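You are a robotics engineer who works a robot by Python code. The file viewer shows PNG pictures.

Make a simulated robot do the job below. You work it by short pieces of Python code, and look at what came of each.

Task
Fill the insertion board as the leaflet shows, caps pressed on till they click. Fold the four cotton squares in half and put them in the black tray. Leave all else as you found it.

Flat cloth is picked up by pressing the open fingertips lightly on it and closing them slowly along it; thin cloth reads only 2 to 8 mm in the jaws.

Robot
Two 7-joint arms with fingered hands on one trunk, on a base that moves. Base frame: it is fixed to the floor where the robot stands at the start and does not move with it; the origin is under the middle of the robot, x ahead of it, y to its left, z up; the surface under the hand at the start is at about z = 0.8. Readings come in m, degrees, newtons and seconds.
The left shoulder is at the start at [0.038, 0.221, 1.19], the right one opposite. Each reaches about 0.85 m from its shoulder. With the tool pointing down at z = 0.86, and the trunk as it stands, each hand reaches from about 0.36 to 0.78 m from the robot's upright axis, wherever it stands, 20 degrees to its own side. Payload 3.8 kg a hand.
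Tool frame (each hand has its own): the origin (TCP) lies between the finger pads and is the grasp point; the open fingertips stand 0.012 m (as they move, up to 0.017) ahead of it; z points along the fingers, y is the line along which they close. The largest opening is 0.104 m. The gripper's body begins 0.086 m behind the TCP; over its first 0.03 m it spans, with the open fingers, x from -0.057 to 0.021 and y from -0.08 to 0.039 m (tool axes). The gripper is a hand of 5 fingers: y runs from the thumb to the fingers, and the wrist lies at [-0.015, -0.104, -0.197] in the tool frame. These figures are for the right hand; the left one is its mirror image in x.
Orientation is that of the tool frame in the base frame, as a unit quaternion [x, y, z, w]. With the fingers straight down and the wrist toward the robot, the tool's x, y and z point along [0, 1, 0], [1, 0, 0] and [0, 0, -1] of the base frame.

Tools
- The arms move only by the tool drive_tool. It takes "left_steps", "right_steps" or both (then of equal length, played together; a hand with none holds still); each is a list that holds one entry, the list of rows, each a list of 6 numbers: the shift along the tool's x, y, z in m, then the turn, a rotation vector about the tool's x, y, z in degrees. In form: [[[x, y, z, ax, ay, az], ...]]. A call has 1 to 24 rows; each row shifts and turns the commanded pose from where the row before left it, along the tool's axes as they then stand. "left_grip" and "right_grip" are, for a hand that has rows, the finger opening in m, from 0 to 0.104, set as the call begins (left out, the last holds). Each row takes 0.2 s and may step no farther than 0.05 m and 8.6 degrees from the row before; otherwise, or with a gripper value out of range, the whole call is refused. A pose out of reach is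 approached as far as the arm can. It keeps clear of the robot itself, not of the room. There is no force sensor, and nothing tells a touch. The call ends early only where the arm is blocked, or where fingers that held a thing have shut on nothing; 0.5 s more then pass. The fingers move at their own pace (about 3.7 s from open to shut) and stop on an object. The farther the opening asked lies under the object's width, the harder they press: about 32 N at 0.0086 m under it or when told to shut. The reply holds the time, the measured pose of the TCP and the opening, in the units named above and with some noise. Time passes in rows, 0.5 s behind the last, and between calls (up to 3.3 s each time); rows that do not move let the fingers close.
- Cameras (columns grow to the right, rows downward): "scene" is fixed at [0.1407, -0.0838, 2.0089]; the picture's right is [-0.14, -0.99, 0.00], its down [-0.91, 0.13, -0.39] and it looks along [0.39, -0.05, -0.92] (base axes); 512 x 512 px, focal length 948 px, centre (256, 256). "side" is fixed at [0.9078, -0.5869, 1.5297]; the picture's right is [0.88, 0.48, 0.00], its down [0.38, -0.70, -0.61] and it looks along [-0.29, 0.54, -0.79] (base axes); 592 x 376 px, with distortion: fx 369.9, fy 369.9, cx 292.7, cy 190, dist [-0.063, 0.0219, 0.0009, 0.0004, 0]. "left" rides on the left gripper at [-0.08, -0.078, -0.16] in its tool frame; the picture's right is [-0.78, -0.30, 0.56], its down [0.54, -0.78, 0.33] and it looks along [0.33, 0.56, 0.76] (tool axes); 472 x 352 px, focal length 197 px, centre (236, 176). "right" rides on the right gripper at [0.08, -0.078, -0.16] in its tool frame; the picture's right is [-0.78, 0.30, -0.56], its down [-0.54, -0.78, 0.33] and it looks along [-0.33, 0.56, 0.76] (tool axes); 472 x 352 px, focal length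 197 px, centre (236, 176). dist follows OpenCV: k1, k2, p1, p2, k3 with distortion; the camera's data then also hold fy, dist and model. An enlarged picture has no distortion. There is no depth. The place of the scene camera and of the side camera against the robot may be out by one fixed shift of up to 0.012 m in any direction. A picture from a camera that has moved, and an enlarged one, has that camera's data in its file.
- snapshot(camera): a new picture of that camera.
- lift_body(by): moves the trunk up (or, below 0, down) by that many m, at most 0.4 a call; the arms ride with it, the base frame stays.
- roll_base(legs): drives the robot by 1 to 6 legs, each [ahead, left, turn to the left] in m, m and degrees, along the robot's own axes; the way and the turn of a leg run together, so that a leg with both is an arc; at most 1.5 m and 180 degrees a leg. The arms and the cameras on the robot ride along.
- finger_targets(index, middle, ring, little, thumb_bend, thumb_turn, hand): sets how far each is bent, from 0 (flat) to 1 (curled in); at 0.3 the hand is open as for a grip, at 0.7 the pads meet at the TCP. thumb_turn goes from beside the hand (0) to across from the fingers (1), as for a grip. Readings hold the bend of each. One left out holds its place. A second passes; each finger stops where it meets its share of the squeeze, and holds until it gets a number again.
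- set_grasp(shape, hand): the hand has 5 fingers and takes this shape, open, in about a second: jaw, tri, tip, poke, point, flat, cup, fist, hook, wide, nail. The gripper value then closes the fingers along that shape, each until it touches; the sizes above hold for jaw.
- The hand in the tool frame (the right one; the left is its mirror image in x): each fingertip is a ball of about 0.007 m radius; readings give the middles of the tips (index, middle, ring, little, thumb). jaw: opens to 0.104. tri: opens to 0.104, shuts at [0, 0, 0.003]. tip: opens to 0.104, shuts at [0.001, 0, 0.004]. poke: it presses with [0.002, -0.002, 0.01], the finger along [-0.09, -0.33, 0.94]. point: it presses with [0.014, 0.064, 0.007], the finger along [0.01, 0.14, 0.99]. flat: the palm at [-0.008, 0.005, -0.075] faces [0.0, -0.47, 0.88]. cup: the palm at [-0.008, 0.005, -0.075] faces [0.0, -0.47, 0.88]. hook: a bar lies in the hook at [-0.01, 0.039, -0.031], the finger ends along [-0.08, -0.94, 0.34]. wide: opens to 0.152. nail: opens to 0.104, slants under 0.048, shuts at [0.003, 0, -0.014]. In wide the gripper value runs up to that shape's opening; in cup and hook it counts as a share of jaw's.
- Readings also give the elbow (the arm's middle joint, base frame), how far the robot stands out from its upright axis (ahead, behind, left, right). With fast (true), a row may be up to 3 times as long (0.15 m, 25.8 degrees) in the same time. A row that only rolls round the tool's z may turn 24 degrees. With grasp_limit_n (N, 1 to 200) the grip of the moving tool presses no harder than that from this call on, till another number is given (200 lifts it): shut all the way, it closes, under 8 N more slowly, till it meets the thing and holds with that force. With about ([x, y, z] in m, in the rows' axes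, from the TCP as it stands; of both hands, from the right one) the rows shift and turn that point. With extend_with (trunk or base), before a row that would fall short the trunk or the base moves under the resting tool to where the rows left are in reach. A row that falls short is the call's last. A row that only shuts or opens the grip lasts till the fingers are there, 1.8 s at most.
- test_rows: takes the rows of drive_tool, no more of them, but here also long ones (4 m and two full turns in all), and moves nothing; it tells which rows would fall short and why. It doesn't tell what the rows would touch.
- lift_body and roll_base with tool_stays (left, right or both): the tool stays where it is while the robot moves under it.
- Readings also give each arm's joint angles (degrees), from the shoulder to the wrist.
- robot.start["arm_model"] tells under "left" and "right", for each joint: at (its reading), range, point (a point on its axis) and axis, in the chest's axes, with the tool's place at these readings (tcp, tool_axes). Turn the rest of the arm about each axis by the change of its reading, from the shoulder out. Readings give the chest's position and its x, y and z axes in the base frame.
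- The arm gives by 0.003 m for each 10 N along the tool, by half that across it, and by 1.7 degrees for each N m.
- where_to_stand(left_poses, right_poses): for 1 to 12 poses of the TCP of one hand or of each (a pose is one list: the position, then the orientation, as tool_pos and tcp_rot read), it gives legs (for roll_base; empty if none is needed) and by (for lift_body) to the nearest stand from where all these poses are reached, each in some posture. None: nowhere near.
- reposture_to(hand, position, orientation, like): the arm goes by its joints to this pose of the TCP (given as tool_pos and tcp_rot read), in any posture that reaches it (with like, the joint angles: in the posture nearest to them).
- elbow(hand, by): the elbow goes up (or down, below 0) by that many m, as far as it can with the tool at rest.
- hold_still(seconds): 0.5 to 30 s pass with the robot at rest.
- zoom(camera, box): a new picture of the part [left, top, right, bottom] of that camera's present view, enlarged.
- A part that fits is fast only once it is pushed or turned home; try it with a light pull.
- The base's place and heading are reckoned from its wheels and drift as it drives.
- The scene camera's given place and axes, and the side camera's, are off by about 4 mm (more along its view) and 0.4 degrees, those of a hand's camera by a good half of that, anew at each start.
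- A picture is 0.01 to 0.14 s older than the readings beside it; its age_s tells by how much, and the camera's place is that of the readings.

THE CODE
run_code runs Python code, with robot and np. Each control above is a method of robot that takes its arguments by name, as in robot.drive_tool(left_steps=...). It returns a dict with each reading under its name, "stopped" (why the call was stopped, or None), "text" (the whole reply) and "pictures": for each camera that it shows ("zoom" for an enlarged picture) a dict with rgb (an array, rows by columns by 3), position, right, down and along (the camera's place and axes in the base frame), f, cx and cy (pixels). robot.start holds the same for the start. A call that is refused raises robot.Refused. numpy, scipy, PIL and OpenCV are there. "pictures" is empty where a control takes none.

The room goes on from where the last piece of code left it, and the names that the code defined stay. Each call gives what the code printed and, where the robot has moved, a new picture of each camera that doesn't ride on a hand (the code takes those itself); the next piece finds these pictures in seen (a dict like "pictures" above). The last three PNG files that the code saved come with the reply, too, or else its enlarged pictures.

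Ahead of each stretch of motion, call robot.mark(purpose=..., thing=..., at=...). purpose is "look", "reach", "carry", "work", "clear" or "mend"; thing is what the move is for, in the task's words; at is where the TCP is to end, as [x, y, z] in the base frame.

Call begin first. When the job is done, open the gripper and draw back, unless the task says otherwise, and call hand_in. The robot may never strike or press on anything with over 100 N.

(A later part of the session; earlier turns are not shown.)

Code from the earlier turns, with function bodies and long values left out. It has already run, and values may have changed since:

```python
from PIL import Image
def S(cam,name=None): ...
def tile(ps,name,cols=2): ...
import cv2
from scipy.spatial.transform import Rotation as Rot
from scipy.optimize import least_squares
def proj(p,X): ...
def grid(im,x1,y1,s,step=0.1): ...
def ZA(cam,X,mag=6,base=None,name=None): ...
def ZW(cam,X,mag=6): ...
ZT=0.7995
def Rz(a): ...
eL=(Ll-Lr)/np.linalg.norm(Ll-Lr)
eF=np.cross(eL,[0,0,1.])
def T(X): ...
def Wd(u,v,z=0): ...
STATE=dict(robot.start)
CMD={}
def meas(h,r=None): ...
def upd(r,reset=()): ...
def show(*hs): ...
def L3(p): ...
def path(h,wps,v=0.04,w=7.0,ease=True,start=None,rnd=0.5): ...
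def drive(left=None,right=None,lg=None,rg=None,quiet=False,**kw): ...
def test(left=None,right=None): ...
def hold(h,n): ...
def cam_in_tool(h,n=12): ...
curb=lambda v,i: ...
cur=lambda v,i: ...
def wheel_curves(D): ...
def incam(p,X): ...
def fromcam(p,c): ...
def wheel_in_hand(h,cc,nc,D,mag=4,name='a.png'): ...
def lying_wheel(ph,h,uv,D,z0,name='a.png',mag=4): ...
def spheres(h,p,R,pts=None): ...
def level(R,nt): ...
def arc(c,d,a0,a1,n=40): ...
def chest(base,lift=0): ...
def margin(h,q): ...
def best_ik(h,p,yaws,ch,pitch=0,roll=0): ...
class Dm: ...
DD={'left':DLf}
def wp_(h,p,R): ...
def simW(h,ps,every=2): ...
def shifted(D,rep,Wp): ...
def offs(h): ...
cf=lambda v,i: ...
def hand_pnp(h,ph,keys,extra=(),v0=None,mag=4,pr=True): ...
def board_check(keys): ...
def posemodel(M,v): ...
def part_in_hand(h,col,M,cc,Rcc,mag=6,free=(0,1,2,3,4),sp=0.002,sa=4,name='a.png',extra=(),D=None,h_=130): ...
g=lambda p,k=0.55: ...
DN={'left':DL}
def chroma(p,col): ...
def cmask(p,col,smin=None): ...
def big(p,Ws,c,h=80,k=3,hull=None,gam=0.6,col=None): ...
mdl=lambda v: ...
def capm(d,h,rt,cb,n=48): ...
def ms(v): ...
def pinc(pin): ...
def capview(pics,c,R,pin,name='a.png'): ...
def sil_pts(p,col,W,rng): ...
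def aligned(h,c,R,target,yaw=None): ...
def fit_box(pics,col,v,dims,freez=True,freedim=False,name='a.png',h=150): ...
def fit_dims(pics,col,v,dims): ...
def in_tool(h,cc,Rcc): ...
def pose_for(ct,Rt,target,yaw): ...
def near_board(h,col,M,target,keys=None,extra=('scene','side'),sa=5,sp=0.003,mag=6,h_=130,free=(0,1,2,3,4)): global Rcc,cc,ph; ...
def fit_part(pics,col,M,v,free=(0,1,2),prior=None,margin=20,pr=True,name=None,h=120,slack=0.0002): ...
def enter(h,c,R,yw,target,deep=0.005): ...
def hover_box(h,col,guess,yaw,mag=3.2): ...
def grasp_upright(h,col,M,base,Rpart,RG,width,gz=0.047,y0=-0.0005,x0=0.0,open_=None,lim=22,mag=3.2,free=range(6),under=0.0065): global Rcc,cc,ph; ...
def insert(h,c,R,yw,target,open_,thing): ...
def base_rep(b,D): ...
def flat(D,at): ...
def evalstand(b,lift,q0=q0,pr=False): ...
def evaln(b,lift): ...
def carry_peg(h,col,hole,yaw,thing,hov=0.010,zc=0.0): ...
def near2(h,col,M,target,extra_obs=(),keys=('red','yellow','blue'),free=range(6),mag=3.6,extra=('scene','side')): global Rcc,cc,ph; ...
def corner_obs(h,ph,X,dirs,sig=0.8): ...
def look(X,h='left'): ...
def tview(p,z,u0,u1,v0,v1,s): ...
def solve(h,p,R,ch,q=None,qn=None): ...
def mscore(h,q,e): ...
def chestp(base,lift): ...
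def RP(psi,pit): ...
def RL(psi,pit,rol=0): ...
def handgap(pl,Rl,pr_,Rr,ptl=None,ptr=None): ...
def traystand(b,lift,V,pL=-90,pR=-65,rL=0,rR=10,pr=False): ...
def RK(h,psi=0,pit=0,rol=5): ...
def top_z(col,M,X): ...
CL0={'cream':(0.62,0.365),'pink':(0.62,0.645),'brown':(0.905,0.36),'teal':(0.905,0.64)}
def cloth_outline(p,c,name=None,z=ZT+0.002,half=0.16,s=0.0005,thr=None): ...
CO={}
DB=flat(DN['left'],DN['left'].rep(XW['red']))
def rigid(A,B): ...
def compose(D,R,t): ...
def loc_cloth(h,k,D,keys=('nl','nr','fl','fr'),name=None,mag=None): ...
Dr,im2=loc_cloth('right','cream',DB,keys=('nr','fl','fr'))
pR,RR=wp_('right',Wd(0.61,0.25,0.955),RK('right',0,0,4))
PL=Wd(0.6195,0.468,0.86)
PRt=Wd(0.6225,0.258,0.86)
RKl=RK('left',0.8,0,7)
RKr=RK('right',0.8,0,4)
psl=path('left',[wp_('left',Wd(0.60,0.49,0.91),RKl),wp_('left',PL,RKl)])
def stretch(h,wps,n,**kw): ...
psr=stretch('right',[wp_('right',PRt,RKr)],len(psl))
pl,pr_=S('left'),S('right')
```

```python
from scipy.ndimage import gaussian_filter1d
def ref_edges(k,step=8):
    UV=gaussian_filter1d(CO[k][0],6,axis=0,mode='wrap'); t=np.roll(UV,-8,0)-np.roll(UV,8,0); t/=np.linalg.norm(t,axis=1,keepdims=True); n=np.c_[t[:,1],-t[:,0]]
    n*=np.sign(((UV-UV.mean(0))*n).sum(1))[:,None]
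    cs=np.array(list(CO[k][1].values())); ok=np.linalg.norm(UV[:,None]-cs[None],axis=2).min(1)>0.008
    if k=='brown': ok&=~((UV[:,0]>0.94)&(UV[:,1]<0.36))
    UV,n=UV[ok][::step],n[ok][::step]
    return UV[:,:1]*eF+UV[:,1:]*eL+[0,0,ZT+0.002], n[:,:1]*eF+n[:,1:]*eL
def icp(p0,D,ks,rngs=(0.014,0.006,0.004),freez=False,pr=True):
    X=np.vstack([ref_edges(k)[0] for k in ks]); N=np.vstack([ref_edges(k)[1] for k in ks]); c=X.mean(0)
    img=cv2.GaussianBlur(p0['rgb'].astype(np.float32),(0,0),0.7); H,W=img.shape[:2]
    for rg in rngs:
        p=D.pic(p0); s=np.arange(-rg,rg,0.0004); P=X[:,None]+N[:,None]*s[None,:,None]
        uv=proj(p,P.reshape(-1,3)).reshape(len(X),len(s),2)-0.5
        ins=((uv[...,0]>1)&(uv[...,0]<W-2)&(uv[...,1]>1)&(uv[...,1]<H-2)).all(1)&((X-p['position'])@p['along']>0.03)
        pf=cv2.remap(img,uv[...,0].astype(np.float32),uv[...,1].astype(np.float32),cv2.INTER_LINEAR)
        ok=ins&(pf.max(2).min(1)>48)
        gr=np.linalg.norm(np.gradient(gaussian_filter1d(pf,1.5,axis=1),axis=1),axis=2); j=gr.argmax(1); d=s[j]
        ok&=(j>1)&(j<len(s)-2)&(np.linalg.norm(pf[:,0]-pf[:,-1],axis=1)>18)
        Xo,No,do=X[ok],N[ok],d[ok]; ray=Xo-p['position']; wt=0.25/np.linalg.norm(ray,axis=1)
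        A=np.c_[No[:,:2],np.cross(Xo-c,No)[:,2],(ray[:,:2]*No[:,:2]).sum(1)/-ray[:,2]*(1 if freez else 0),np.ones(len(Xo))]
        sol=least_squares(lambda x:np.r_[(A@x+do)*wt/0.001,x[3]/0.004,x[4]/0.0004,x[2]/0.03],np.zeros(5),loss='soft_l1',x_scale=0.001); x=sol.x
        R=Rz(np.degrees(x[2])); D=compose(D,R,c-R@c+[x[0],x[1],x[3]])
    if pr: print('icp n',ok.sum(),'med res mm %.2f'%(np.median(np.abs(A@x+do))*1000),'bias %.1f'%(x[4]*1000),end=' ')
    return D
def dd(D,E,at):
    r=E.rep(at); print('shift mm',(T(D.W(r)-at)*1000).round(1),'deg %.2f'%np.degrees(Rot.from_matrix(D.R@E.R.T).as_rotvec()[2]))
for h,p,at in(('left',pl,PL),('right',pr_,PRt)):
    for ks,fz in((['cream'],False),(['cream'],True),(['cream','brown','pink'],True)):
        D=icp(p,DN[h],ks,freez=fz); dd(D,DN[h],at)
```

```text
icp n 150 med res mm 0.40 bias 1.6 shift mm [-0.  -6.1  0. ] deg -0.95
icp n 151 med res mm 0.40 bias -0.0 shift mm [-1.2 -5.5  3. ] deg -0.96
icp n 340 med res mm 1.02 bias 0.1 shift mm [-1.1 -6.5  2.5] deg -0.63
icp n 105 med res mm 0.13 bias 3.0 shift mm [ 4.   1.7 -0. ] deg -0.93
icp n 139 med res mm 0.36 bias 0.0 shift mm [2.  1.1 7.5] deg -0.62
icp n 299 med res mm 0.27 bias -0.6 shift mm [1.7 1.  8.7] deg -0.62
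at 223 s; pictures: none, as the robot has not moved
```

```python
Dz={h:icp(p,DN[h],['cream','brown','pink'] if h=='right' else ['cream'],freez=True) for h,p in(('left',pl),('right',pr_))}
def tipsW(h,D):
    p,R=meas(h); return np.array([D.W(p+R@np.array(t)) for t in STATE[h+'_fingertips']])
ims=[]
for h in('left','right'):
    tw=tipsW(h,Dz[h]); z=ZW('side',tw[[0,1,4]].mean(0),6); im=cv2.resize(g(z,0.6),None,fx=1.5,fy=1.5,interpolation=cv2.INTER_CUBIC)
    for X in tw[[0,1,4]]:
        u,v=proj(z,X)[0]*1.5; r_=0.007*z['f']/((X-z['position'])@z['along'])*1.5; cv2.circle(im,(int(u*4),int(v*4)),int(r_*4),(255,255,0),1,shift=2)
    ims.append(im); print(h,[T(x).round(4) for x in tw[[0,1,4]]])
tile(ims,'a.png',2)
```

```text
icp n 151 med res mm 0.40 bias -0.0 icp n 299 med res mm 0.27 bias -0.6 left [array([0.6495, 0.45  , 0.8605]), array([0.6505, 0.4687, 0.8582]), array([0.5846, 0.46  , 0.8606])]
right [array([0.6577, 0.2673, 0.864 ]), array([0.6575, 0.2505, 0.863 ]), array([0.593 , 0.2589, 0.8645])]
at 223 s; pictures: a.png
```

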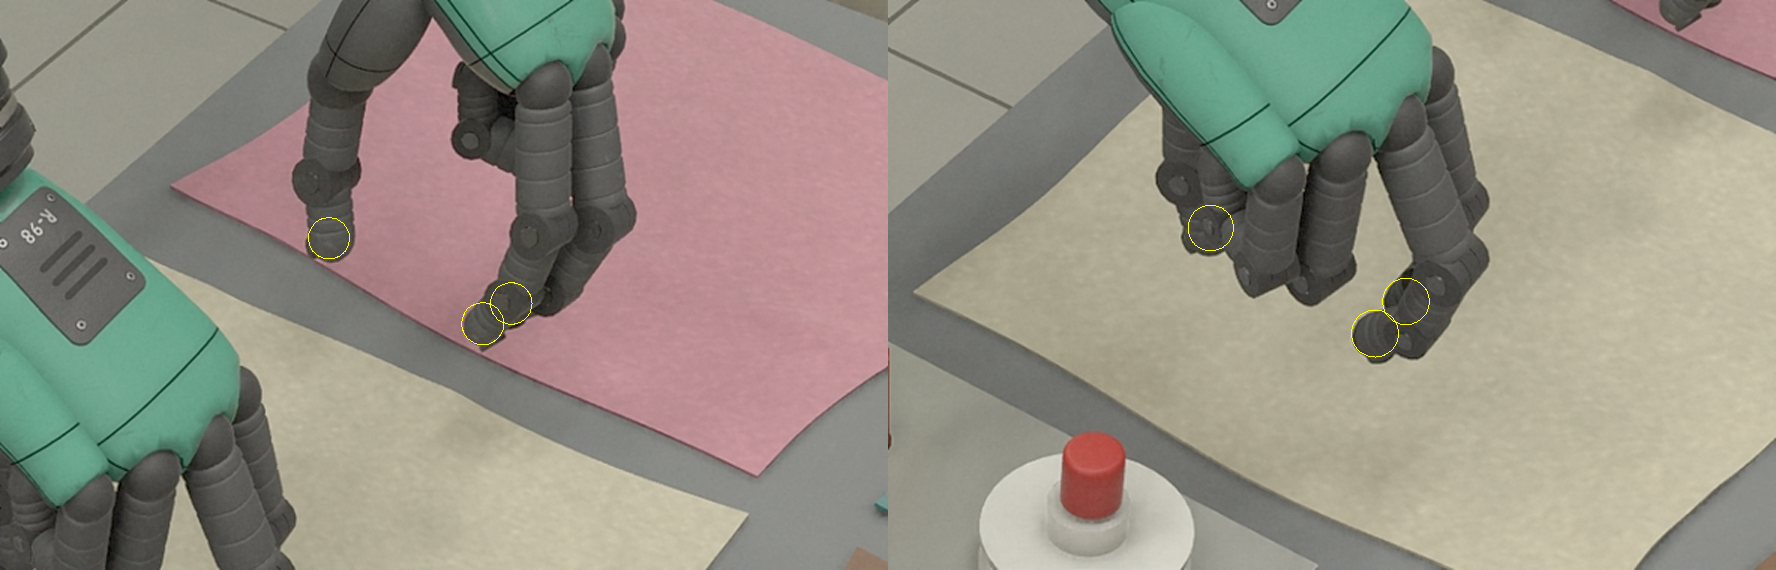

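```python
for h in Dz: DN[h]=Dz[h]; DD[h]=Dz[h]
RKl=RK('left',0.8,-1,4); RKr=RK('right',0.8,-1,3.5)
zc=0.8105
tl=wp_('left',Wd(0.6195,0.468,zc),RKl); tr=wp_('right',Wd(0.6225,0.258,zc),RKr)
def down(h,t):
    p0,R0=CMD[h]; p,R=t; o=offs(h)*[1,1,0]*0.5; p=p+o
    return [(p+[0,0,0.028]+(p0-p)*[0.3,0.3,0],R),(p+[0,0,0.012],R),(p+[0,0,0.004],R),(p,R)]
drive(left=down('left',tl),right=down('right',tr))
print(STATE['left_fingertips'],STATE['right_fingertips'])
def sidez(name='a.png',mag=6):
    ims=[]
    for h in('left','right'):
        z=ZW('side',DN[h].W(meas(h)[0]),mag); ims.append(g(z,0.7))
    for h in('left','right'):
        z=ZA(h,meas(h)[0],3,S(h)); ims.append(cv2.resize(g(z,0.7),(ims[0].shape[1],int(352*ims[0].shape[1]/472))))
    tile(ims,name,2)
sidez()
```

```text
left pos [0.6686 0.3712 0.8129] T [0.6022 0.4714 0.8129] yaw -8.9 z [-0.02  -0.069 -0.997] cmd-meas mm [ 0.2  1.9 -4. ] deg [0.2 0.5 0.2] open 0.0489 q [34.2, 30.7, -43.0, 101.0, 18.4, -72.3, 47.5]
right pos [0.6344 0.1565 0.8063] T [0.602  0.254  0.8063] yaw -8.7 z [ 0.004  0.066 -0.998] cmd-meas mm [-1.2  0.7 -3. ] deg [-0.2  0.7 -0.2] open 0.0501 q [43.9, 34.6, -56.2, 98.4, 23.7, -67.4, 53.7]
t 224.5 base [0.121, 0.3521, -10.3] chest [0.1178, 0.3527, 1.1924] [0.0957, -0.0175, 0.9953] [-0.264, 0.193]
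[[-0.0097, 0.0316, 0.0041], [0.0094, 0.0324, 0.0032], [0.0247, -0.0077, -0.0551], [0.037, -0.0071, -0.0622], [-0.0002, -0.0333, 0.0031]] [[0.0081, 0.032, 0.0046], [-0.0082, 0.0323, 0.0031], [-0.0251, -0.0084, -0.0563], [-0.0371, -0.0082, -0.0622], [-0.0003, -0.0327, 0.0031]]
at 224 s; pictures: scene, side, a.png
```

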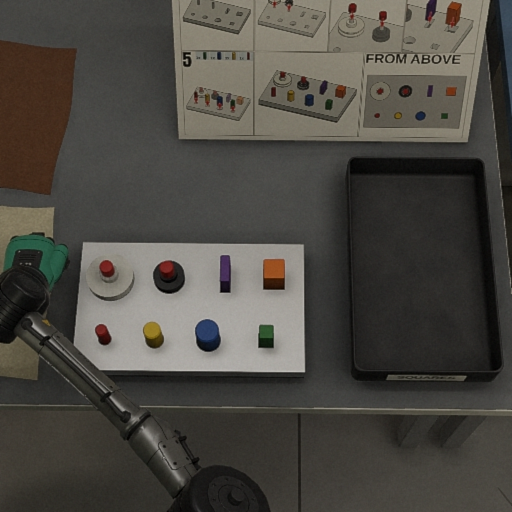

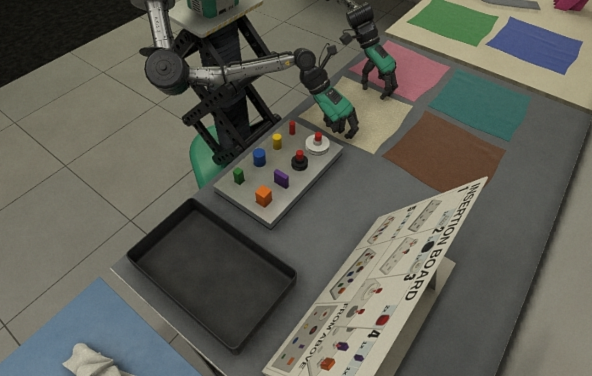

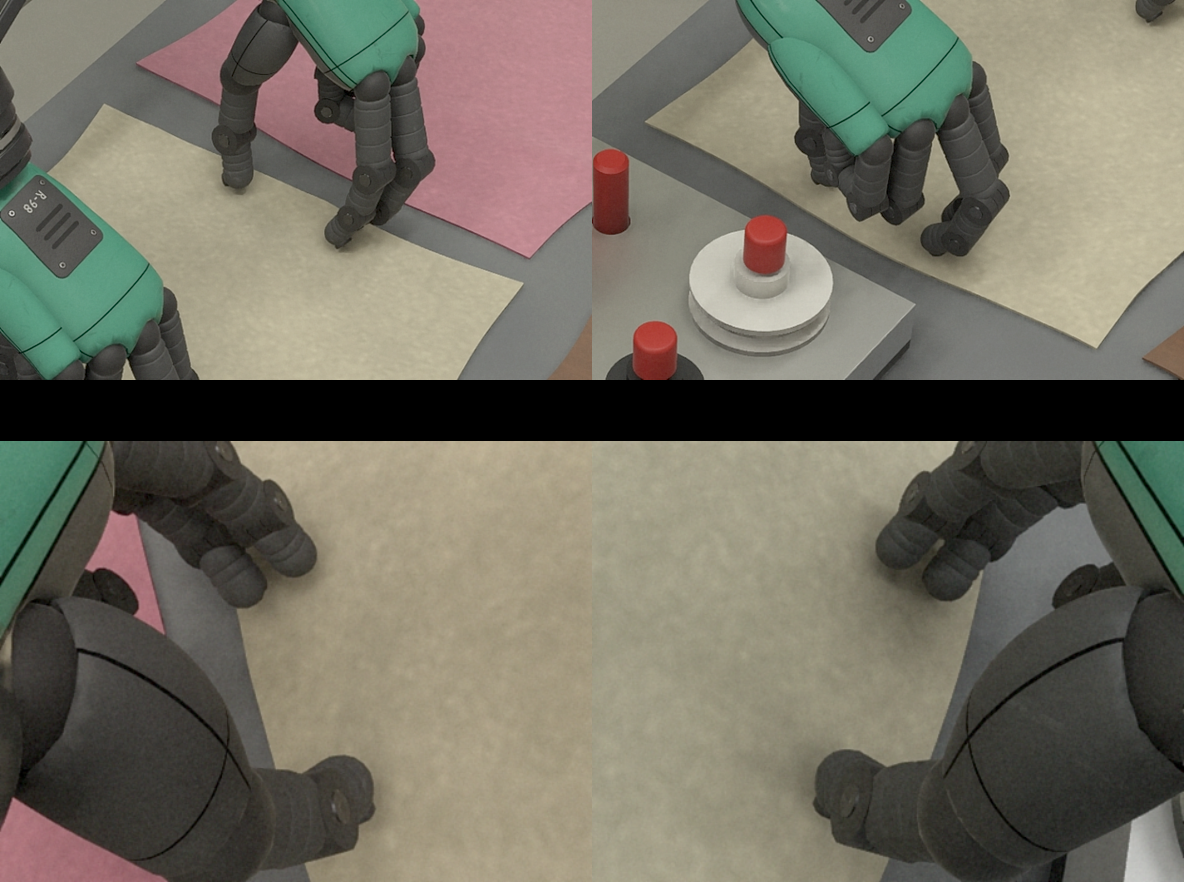

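```python
ims=[]
for h,o in(('left','right'),('right','left')):
    tw=tipsW(h,DN[h]); print(h,[T(x).round(4) for x in tw[[0,1,4]]])
    po=S(o); Image.fromarray(cv2.resize(g(po,0.7),None,fx=2,fy=2)).save(o+'.png')
    z=ZW('side',tw[[0,4]].mean(0),12); ims.append(cv2.resize(g(z,0.6),None,fx=1.5,fy=1.5))
tile(ims,'a.png',2)
```

```text
left [array([0.6514, 0.4575, 0.8108]), array([0.6521, 0.4766, 0.8104]), array([0.5865, 0.4664, 0.8117])]
right [array([0.6548, 0.2665, 0.8093]), array([0.6554, 0.2502, 0.8097]), array([0.5903, 0.2569, 0.8106])]
at 224 s; pictures: right.png, left.png, a.png
```

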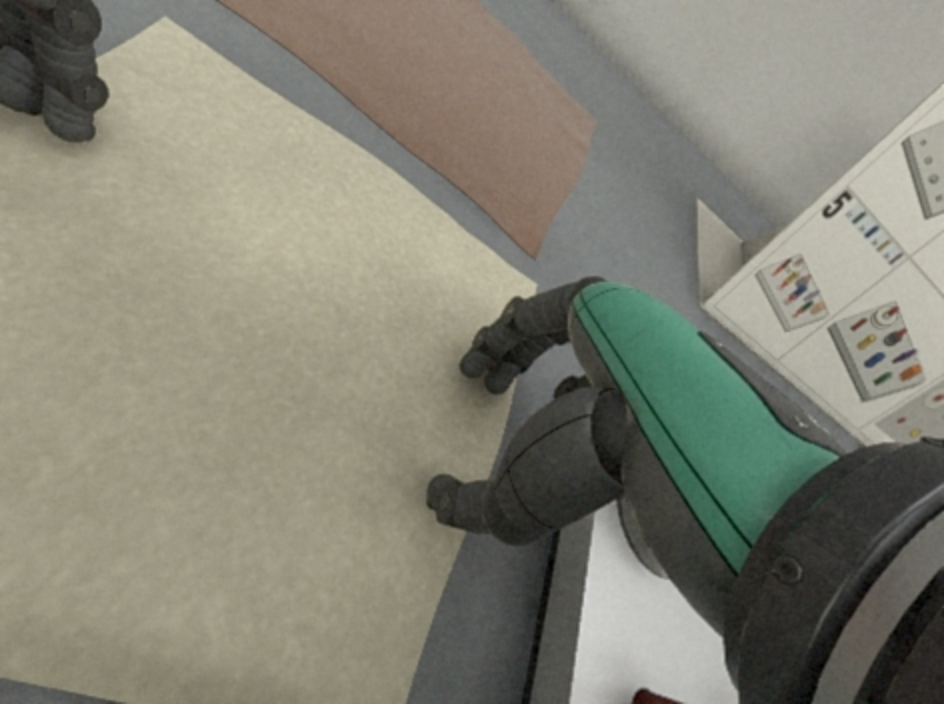

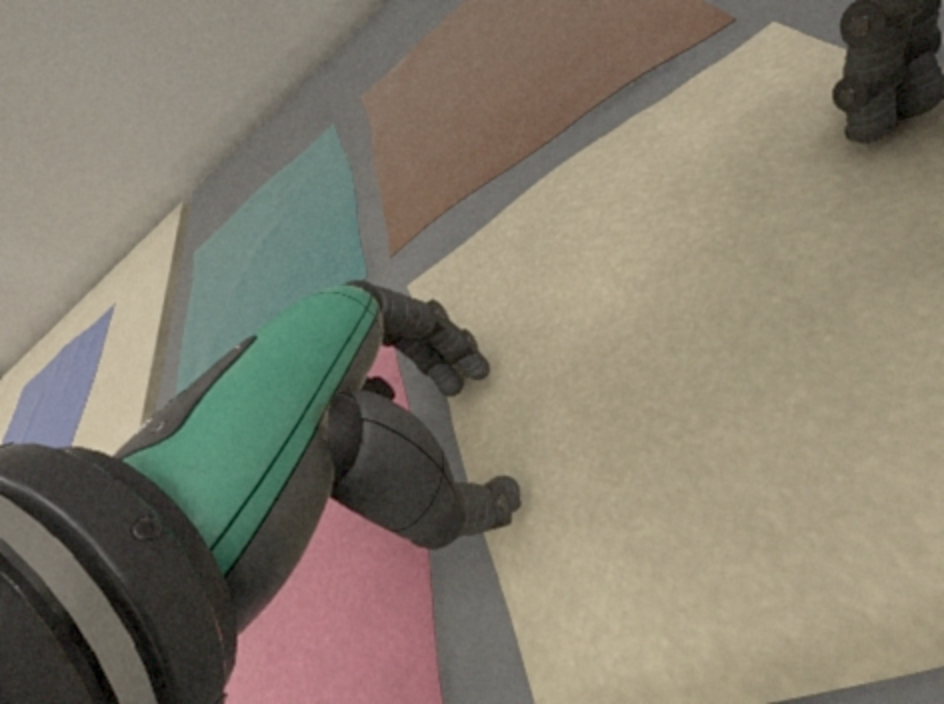

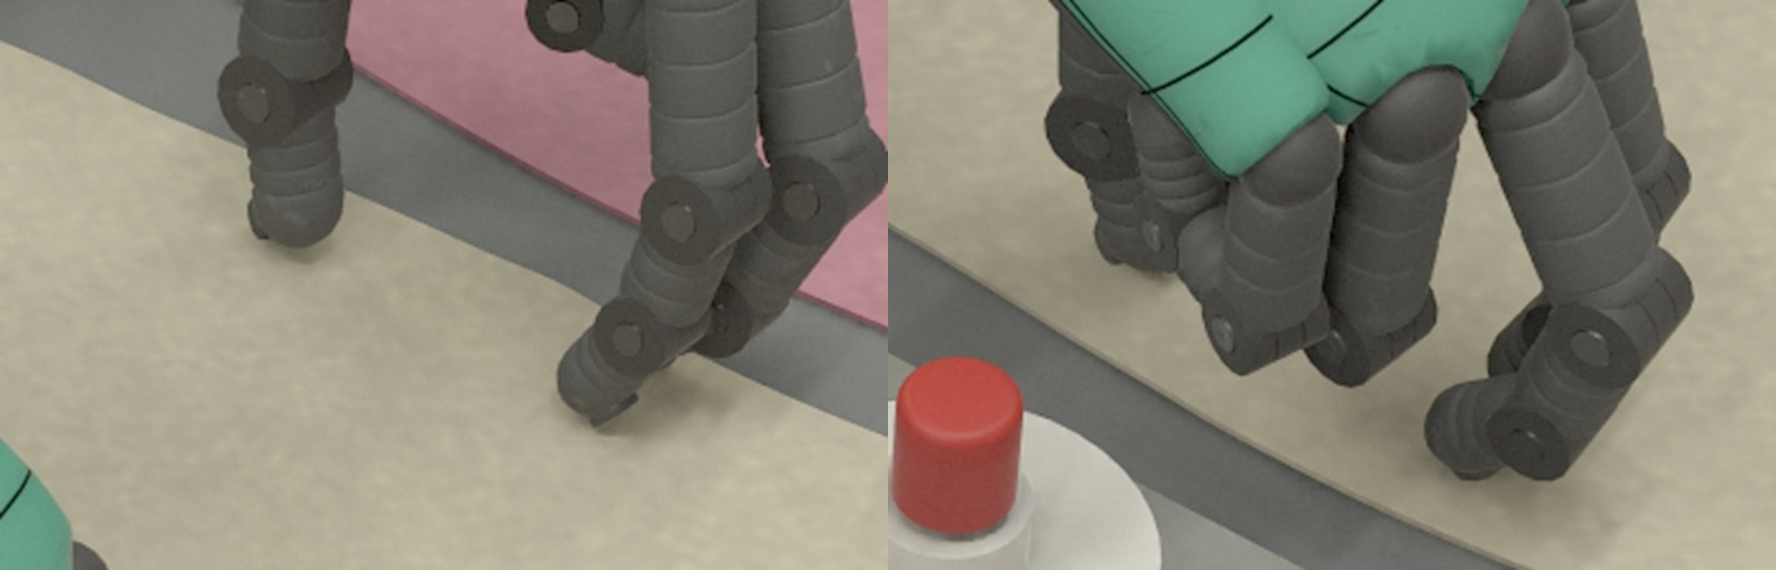

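```python
def tipx(h,deg): p,R=CMD[h]; return (p,R@Rot.from_euler('x',-deg,degrees=True).as_matrix())
robot.mark(purpose='work',thing='cream cotton square',at=L3(CMD['left'][0]))
drive(left=[tipx('left',4)],right=[tipx('right',3.5)])
print(STATE['left_fingertips'],STATE['right_fingertips'])
drive(left=hold('left',1),right=hold('right',1),lg=0.028,rg=0.028,grasp_limit_n=30)
print(STATE['left_fingertips'],STATE['right_fingertips'])
sidez()
```

```text
left pos [0.6676 0.3711 0.8135] T [0.6012 0.4711 0.8135] yaw -8.4 z [ 0.038 -0.078 -0.996] cmd-meas mm [ 1.2  2.  -4.6] deg [ 0.1 -0.2  0. ] open 0.0492 q [32.4, 31.4, -43.3, 103.1, 14.6, -70.2, 49.7]
right pos [0.6343 0.1572 0.8074] T [0.6018 0.2547 0.8074] yaw -8.9 z [ 0.054  0.062 -0.997] cmd-meas mm [-1.1 -0.  -4.1] deg [-0.5  0.1 -0.1] open 0.0504 q [42.5, 35.4, -56.3, 100.1, 20.3, -65.9, 55.8]
t 225.1 base [0.1209, 0.3521, -10.3] chest [0.1174, 0.3528, 1.1923] [0.0954, -0.0175, 0.9953] [-0.264, 0.193]
[[-0.0097, 0.0316, 0.0041], [0.0094, 0.0326, 0.0051], [0.0247, -0.0077, -0.0551], [0.037, -0.0071, -0.0622], [0.0004, -0.0317, 0.0015]] [[0.0081, 0.032, 0.0046], [-0.0085, 0.0342, 0.0047], [-0.0251, -0.0084, -0.0563], [-0.0371, -0.0082, -0.0622], [-0.0013, -0.0326, 0.003]]
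left pos [0.6687 0.3714 0.8111] T [0.6022 0.4716 0.8111] yaw -8.6 z [ 0.044 -0.078 -0.996] cmd-meas mm [ 0.1  1.7 -2.2] deg [0.1 0.1 0.2] open 0.0117 q [32.0, 31.6, -43.3, 103.1, 14.1, -69.6, 49.9]
right pos [0.6359 0.1571 0.8061] T [0.6034 0.2548 0.8061] yaw -8.9 z [ 0.057  0.062 -0.996] cmd-meas mm [-2.7  0.1 -2.8] deg [-0.5  0.3 -0.1] open 0.0255 q [42.4, 35.4, -56.3, 100.1, 19.9, -65.6, 56.0]
t 227.0 base [0.1211, 0.3521, -10.3] chest [0.1188, 0.3526, 1.1921] [0.0968, -0.0176, 0.9952] [-0.264, 0.193]
[[-0.0084, 0.01, 0.0031], [0.009, 0.0103, 0.0013], [0.0249, -0.0063, -0.0622], [0.0357, -0.0078, -0.0688], [-0.0014, -0.007, 0.0011]] [[0.0081, 0.0204, 0.0044], [-0.0093, 0.0196, 0.0031], [-0.025, -0.007, -0.056], [-0.0371, -0.0082, -0.0622], [0.001, -0.0155, 0.002]]
at 227 s; pictures: scene, side, a.png
```

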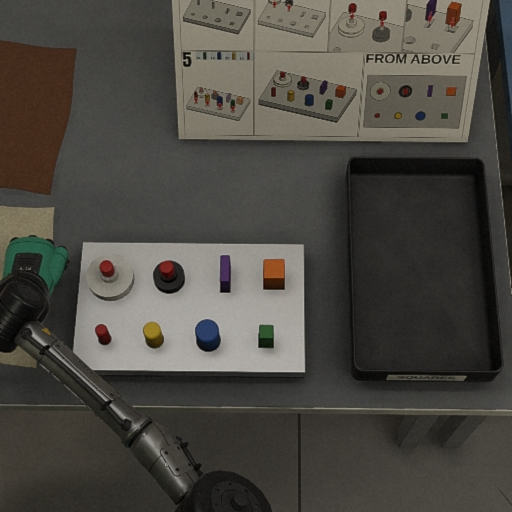

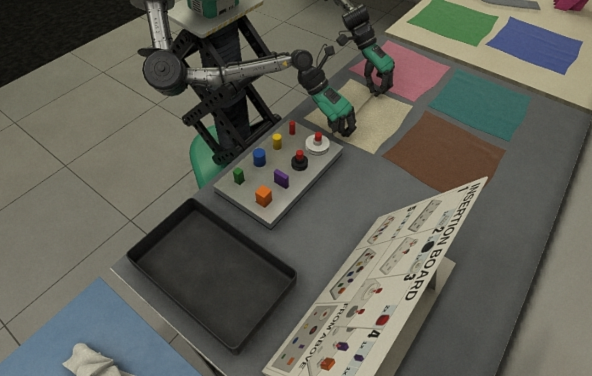

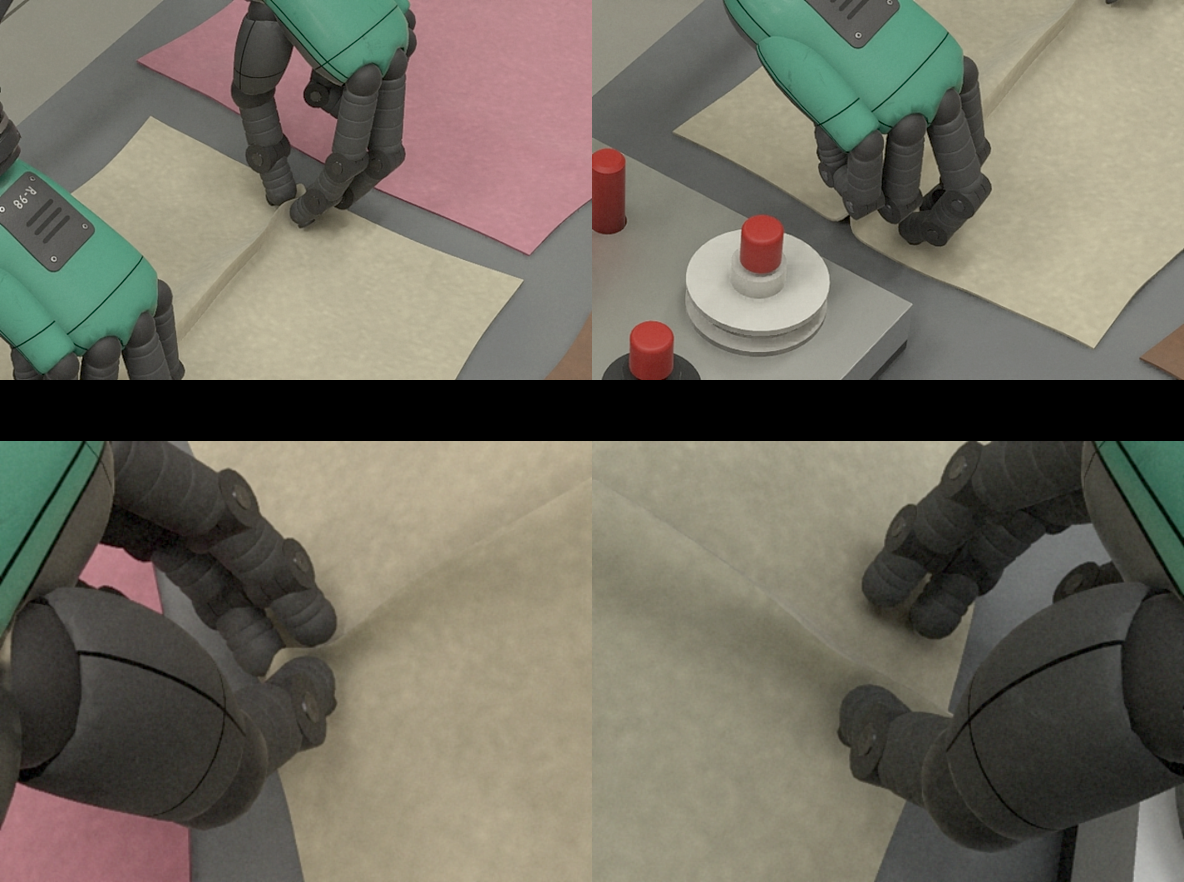

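```python
def sidetop(c,half=0.16,mag=3.3,z=ZT+0.002,s=0.0005):
    p=ZW('side',Wd(*c,ZT),mag); return tview(p,z,c[0]-half,c[0]+half,c[1]-half,c[1]+half,s)
def gridT(im,c,half=0.16,s=0.0005): return grid(im,c[0]+half,c[1]+half,s,0.02)
c=CL0['cream']; im=sidetop(c)
def overl(im,k,c,half=0.16,s=0.0005):
    im=im.copy(); UV=CO[k][0]
    for u,v in UV[::6]: im[int((c[0]+half-u)/s),int((c[1]+half-v)/s)]=(255,0,0)
    for h in('left','right'):
        for X in tipsW(h,DN[h])[[0,1,4]]:
            t=T(X); cv2.circle(im,(int((c[1]+half-t[1])/s),int((c[0]+half-t[0])/s)),14,(0,255,255),1)
    return im
a=gridT(overl(im,'cream',c),c)
b_=[overl(tview(DN[h].pic(S(h)),ZT+0.002,c[0]-.16,c[0]+.16,c[1]-.16,c[1]+.16,0.0005),'cream',c) for h in('left','right')]
Image.fromarray(cv2.resize(a,None,fx=1.4,fy=1.4)).save('a.png'); tile(b_,'b.png',2)
```

```text
at 227 s; pictures: a.png, b.png
```

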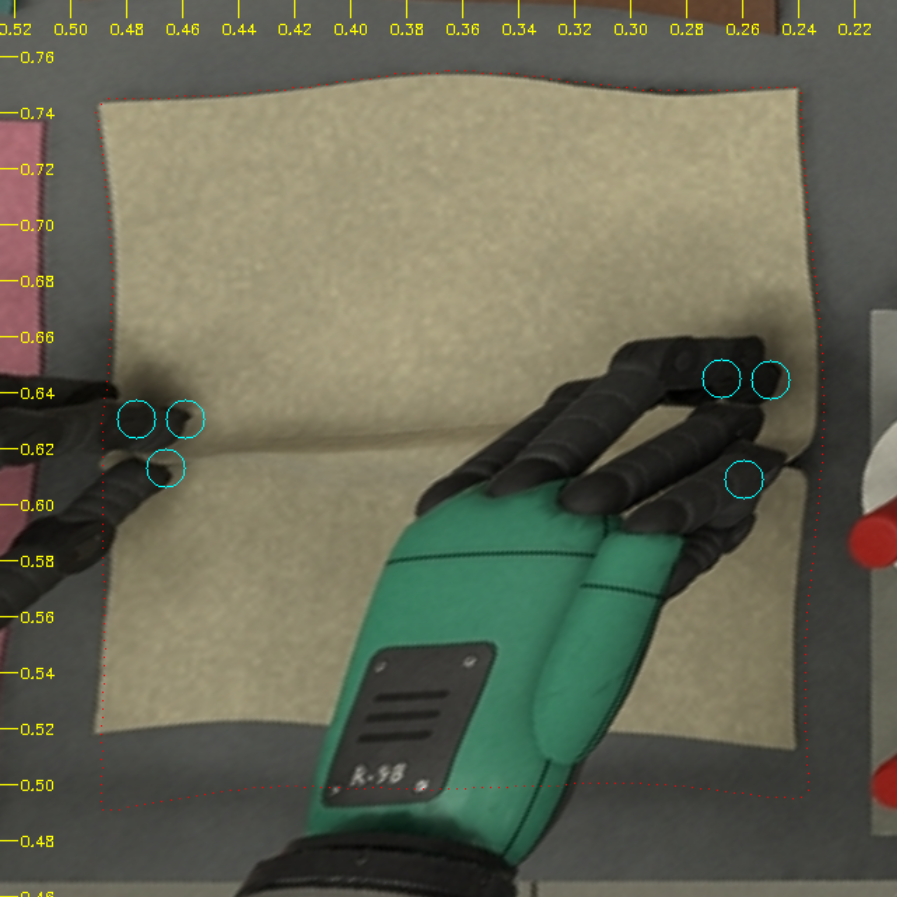

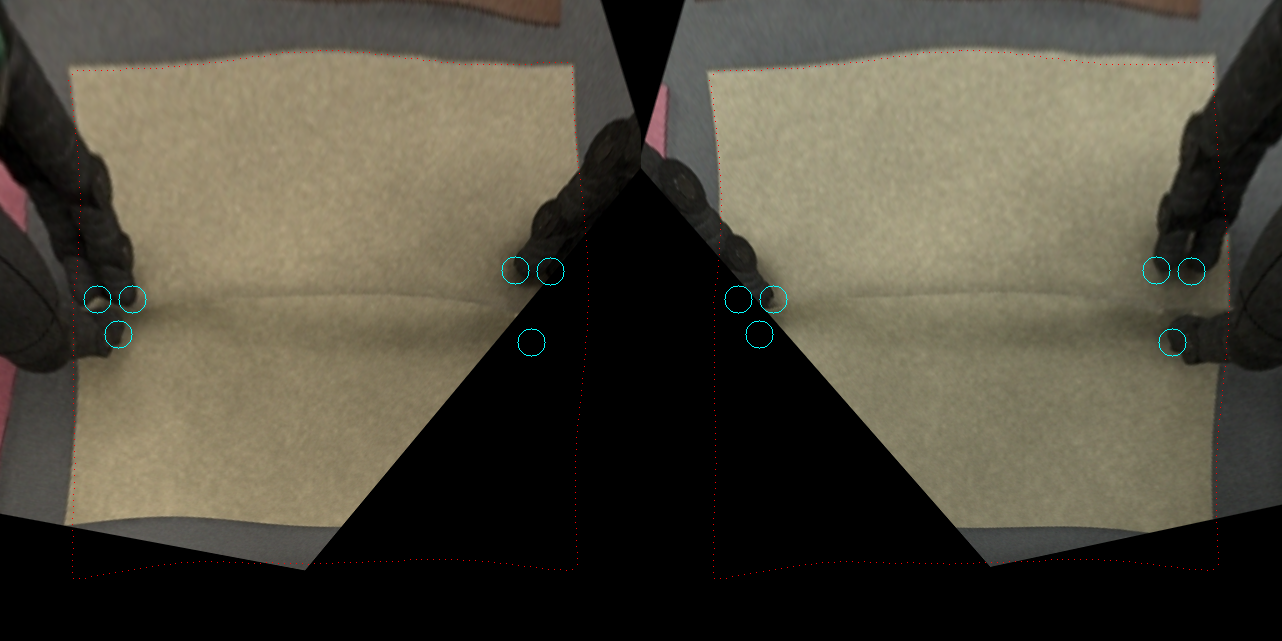

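```python
def slide(h,d,n,tip=0):
    p,R=CMD[h]; e=DN[h].R.T@eF
    return [(p+e*d*k/n,R@Rot.from_euler('x',-tip*min(1,2*k/n),degrees=True).as_matrix()) for k in range(1,n+1)]
robot.mark(purpose='work',thing='cream cotton square',at=L3(CMD['left'][0]+eF*0.02))
drive(left=slide('left',0.020,5,0.7),right=slide('right',0.019,5,0.7),lg=0.028)
print(STATE['left_fingertips'],STATE['right_fingertips'])
sidez('b.png')
Image.fromarray(cv2.resize(gridT(overl(sidetop(c),'cream',c),c),None,fx=1.4,fy=1.4)).save('a.png')
```

```text
left pos [0.6857 0.3679 0.8145] T [0.6196 0.4708 0.8145] yaw -8.6 z [ 0.052 -0.082 -0.995] cmd-meas mm [ 2.8  2.  -5.6] deg [ 0.2 -0.1  0.3] open 0.0207 q [34.4, 29.8, -43.2, 99.1, 14.9, -68.4, 48.3]
right pos [0.6514 0.1554 0.8084] T [0.619  0.2556 0.8084] yaw -9.1 z [ 0.067  0.06  -0.996] cmd-meas mm [ 0.5 -1.4 -5.1] deg [-0.5  0.1  0. ] open 0.0303 q [44.0, 33.4, -56.1, 96.3, 20.4, -64.5, 54.5]
t 228.5 base [0.1208, 0.3521, -10.3] chest [0.1166, 0.353, 1.192] [0.0947, -0.0171, 0.9954] [-0.264, 0.193]
[[-0.0096, 0.0165, 0.0039], [0.009, 0.0175, 0.0041], [0.0247, -0.0069, -0.0548], [0.0356, -0.0089, -0.0625], [-0.0009, -0.0221, 0.0036]] [[0.0081, 0.0204, 0.0044], [-0.0093, 0.0217, 0.0046], [-0.025, -0.007, -0.056], [-0.0371, -0.0082, -0.0622], [0.0004, -0.0297, 0.004]]
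at 229 s; pictures: scene, side, b.png, a.png
```

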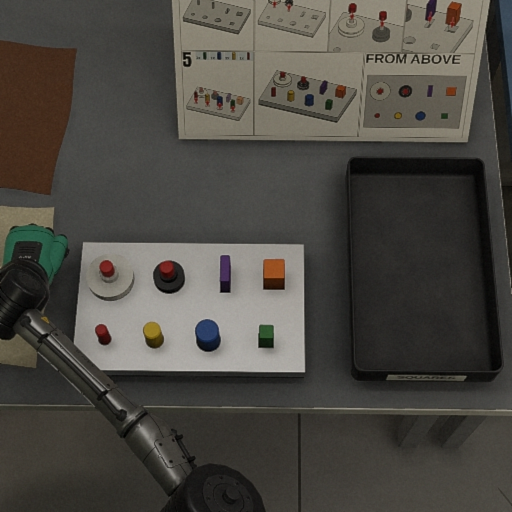

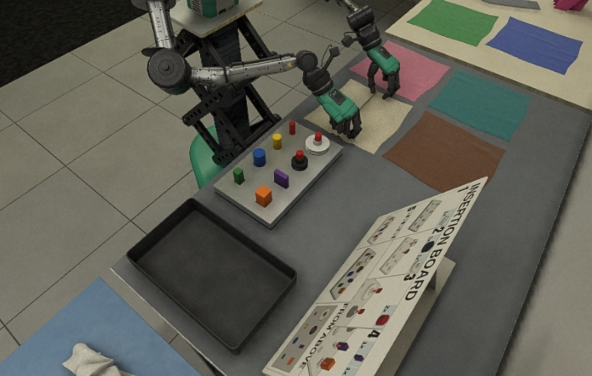

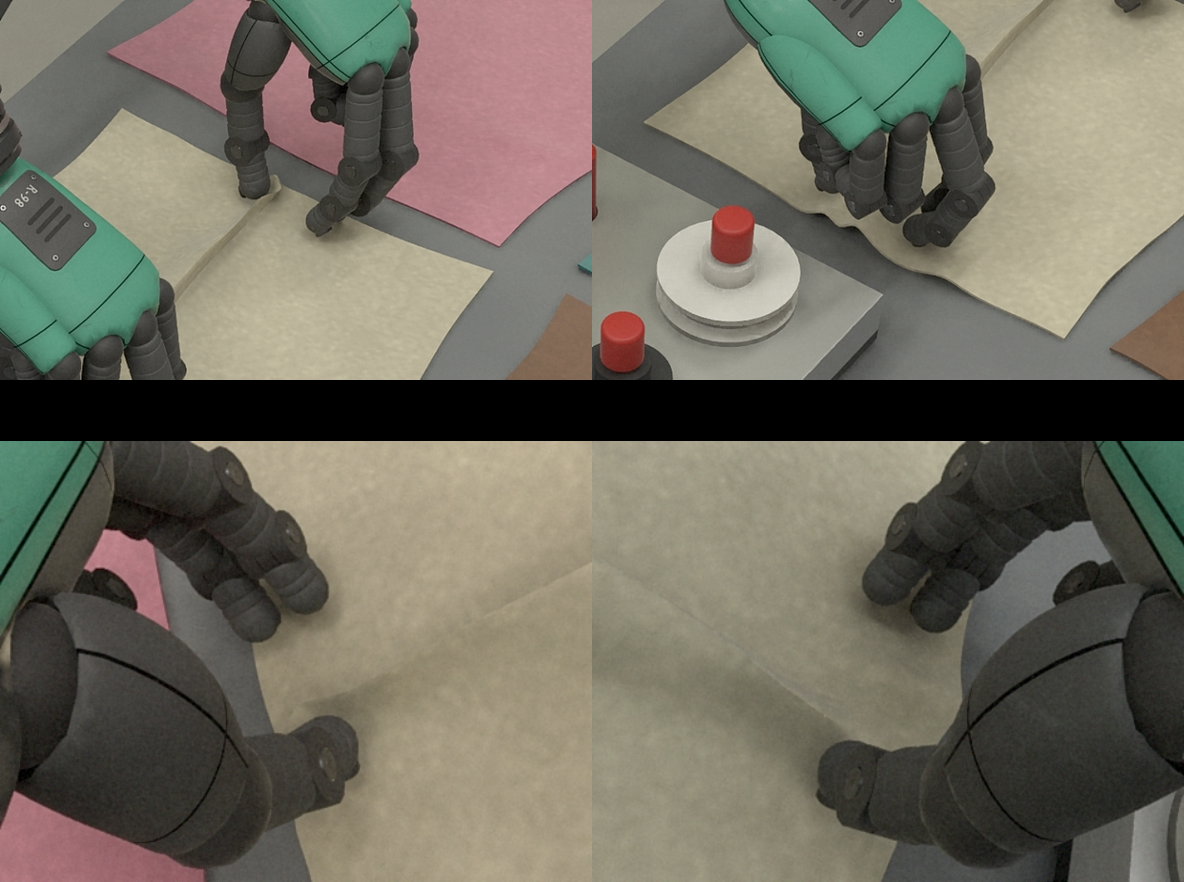

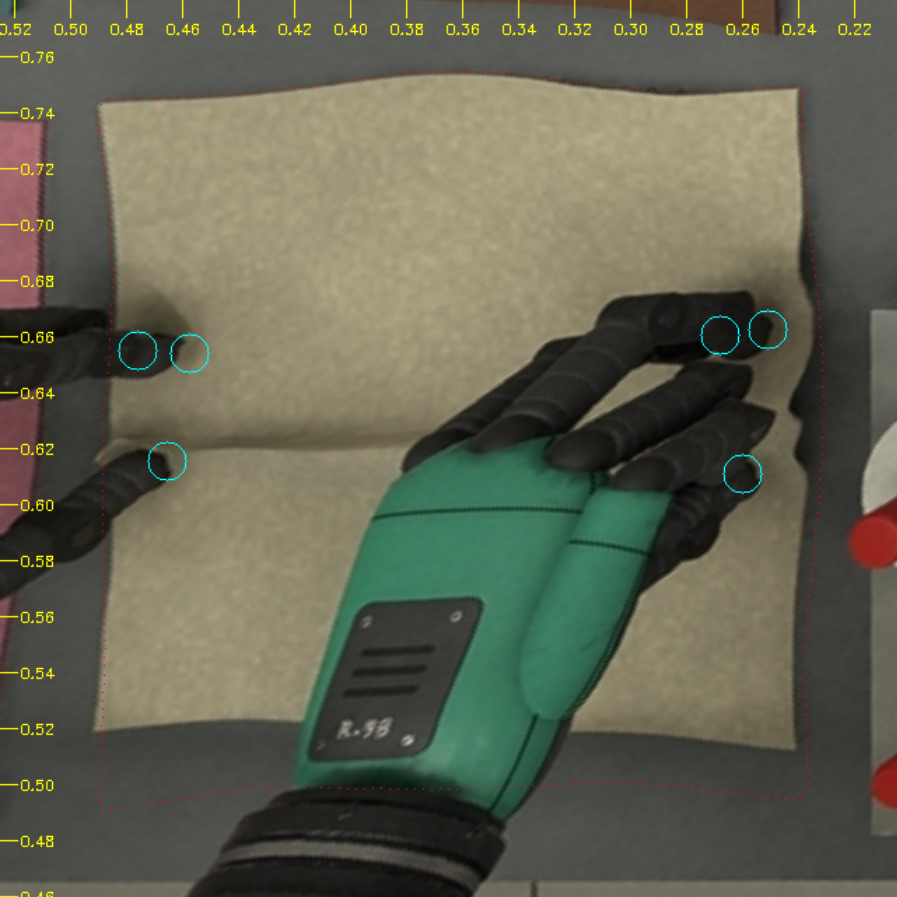

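```python
for h in('left','right'): pass
up=lambda h,d:(CMD[h][0]+[0,0,d],CMD[h][1])
drive(left=[up('left',0.0012)]*7,right=[up('right',0.001)]*7,lg=0.0,rg=0.0,grasp_limit_n=30)
print(STATE['left_fingertips'],STATE['right_fingertips'])
sidez('b.png')
Image.fromarray(cv2.resize(gridT(overl(sidetop(c),'cream',c),c),None,fx=1.4,fy=1.4)).save('a.png')
```

```text
left pos [0.6871 0.3675 0.8135] T [0.621  0.4706 0.8135] yaw -8.6 z [ 0.054 -0.085 -0.995] cmd-meas mm [ 1.4  2.4 -3.4] deg [0.4 0.1 0.3] open 0.0 q [34.3, 29.8, -43.2, 99.1, 14.6, -68.0, 48.4]
right pos [0.6518 0.1551 0.807 ] T [0.6194 0.2553 0.807 ] yaw -9.1 z [ 0.068  0.058 -0.996] cmd-meas mm [ 0.1 -1.1 -2.7] deg [-0.4  0.2  0. ] open 0.0015 q [43.9, 33.5, -56.1, 96.3, 20.1, -64.4, 54.6]
t 230.5 base [0.1209, 0.3521, -10.3] chest [0.1176, 0.353, 1.1918] [0.0955, -0.0174, 0.9953] [-0.264, 0.193]
[[-0.0083, -0.0016, 0.0026], [0.0106, -0.0053, -0.0012], [0.0252, -0.0076, -0.0603], [0.0366, -0.0067, -0.0668], [-0.0005, -0.0124, 0.0009]] [[0.0073, -0.0044, 0.0014], [-0.0087, -0.0032, 0.0006], [-0.0248, -0.0073, -0.0582], [-0.0357, -0.0078, -0.0645], [-0.001, -0.0161, 0.0019]]
at 231 s; pictures: scene, side, b.png, a.png
```

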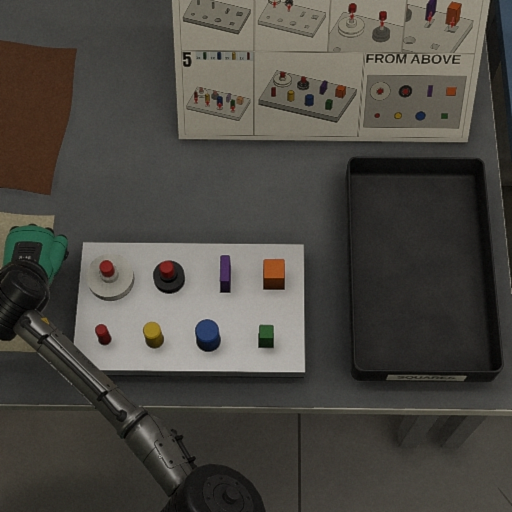

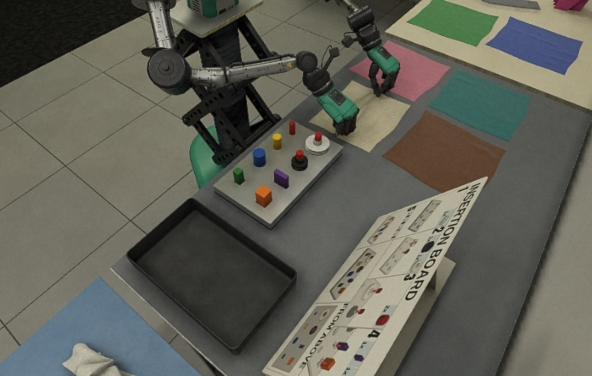

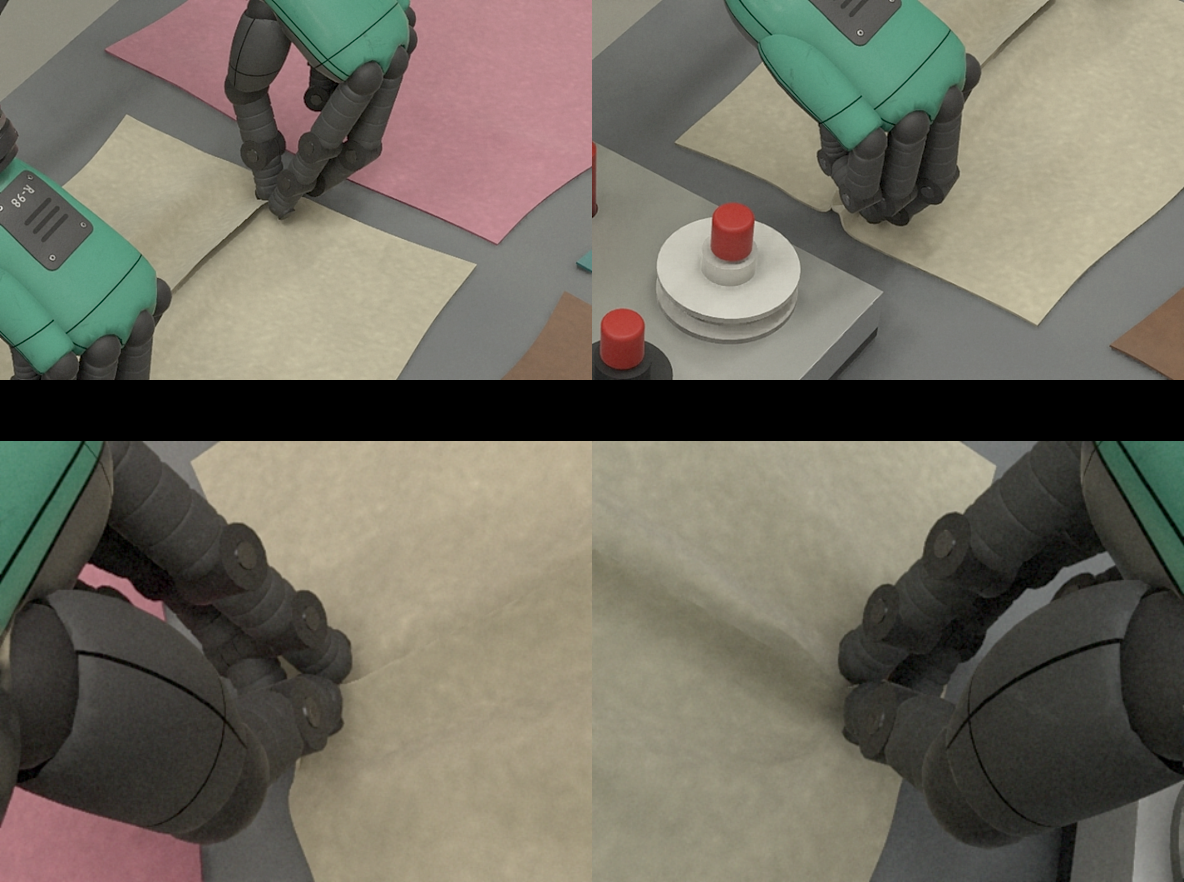

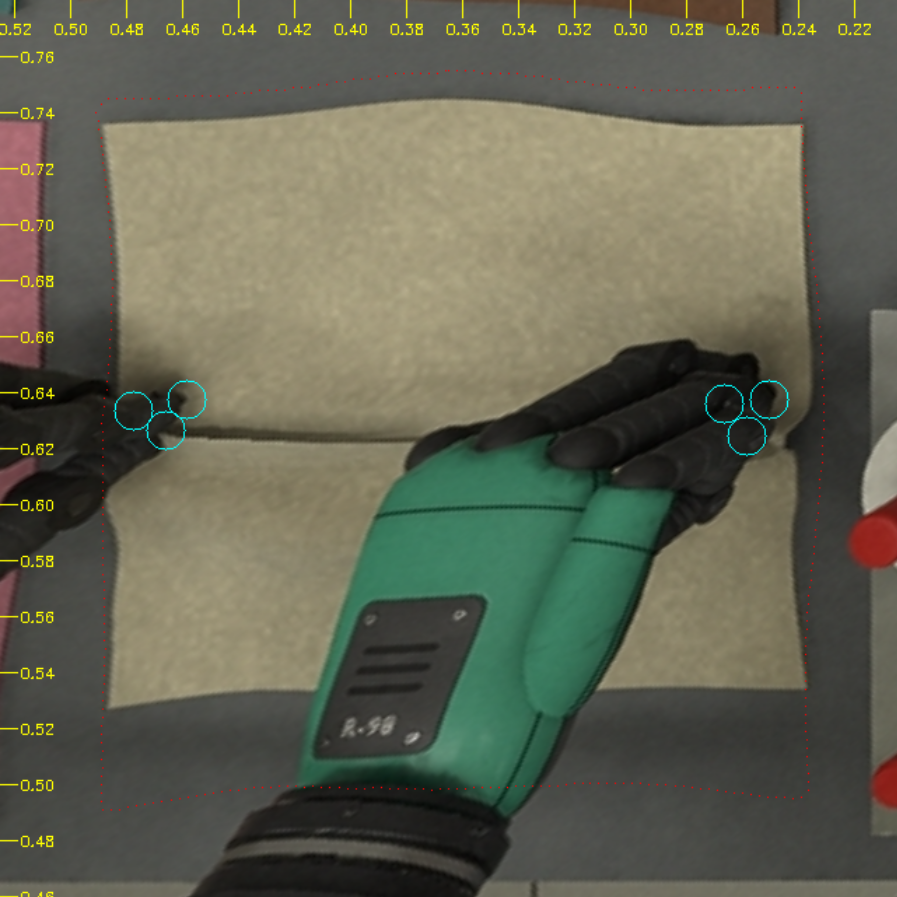

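```python
robot.mark(purpose='work',thing='cream cotton square',at=L3(CMD['left'][0]+[0,0,0.21]))
zs_=(0.004,0.010,0.02,0.032,0.045)
drive(left=[up('left',z) for z in zs_],right=[up('right',z) for z in zs_])
print(STATE['left_fingertips'],STATE['right_fingertips'])
sidez('b.png',5)
```

```text
left pos [0.6882 0.3675 0.8555] T [0.6221 0.4708 0.8555] yaw -8.5 z [ 0.055 -0.082 -0.995] cmd-meas mm [ 0.3  2.4 -0.4] deg [0.2 0.1 0.1] open 0.0 q [36.8, 30.3, -41.3, 103.4, 17.3, -74.2, 47.2]
right pos [0.6531 0.1536 0.8492] T [0.621  0.2541 0.8492] yaw -9.3 z [ 0.069  0.054 -0.996] cmd-meas mm [-1.2  0.4  0.1] deg [-0.1  0.3  0.2] open 0.0 q [47.1, 35.0, -54.9, 100.9, 23.5, -69.8, 54.1]
t 232.3 base [0.1209, 0.3521, -10.3] chest [0.1194, 0.3525, 1.1917] [0.0976, -0.0177, 0.9951] [-0.264, 0.193]
[[-0.0094, 0.0001, 0.0033], [0.0089, -0.0051, 0.0015], [0.0254, -0.0036, -0.0653], [0.0366, -0.0062, -0.0698], [-0.0015, -0.0103, 0.0015]] [[0.0088, -0.0034, 0.002], [-0.0092, -0.0025, 0.002], [-0.025, -0.0051, -0.0664], [-0.038, -0.0055, -0.0696], [0.0004, -0.0144, 0.0017]]
at 232 s; pictures: scene, side, b.png
```

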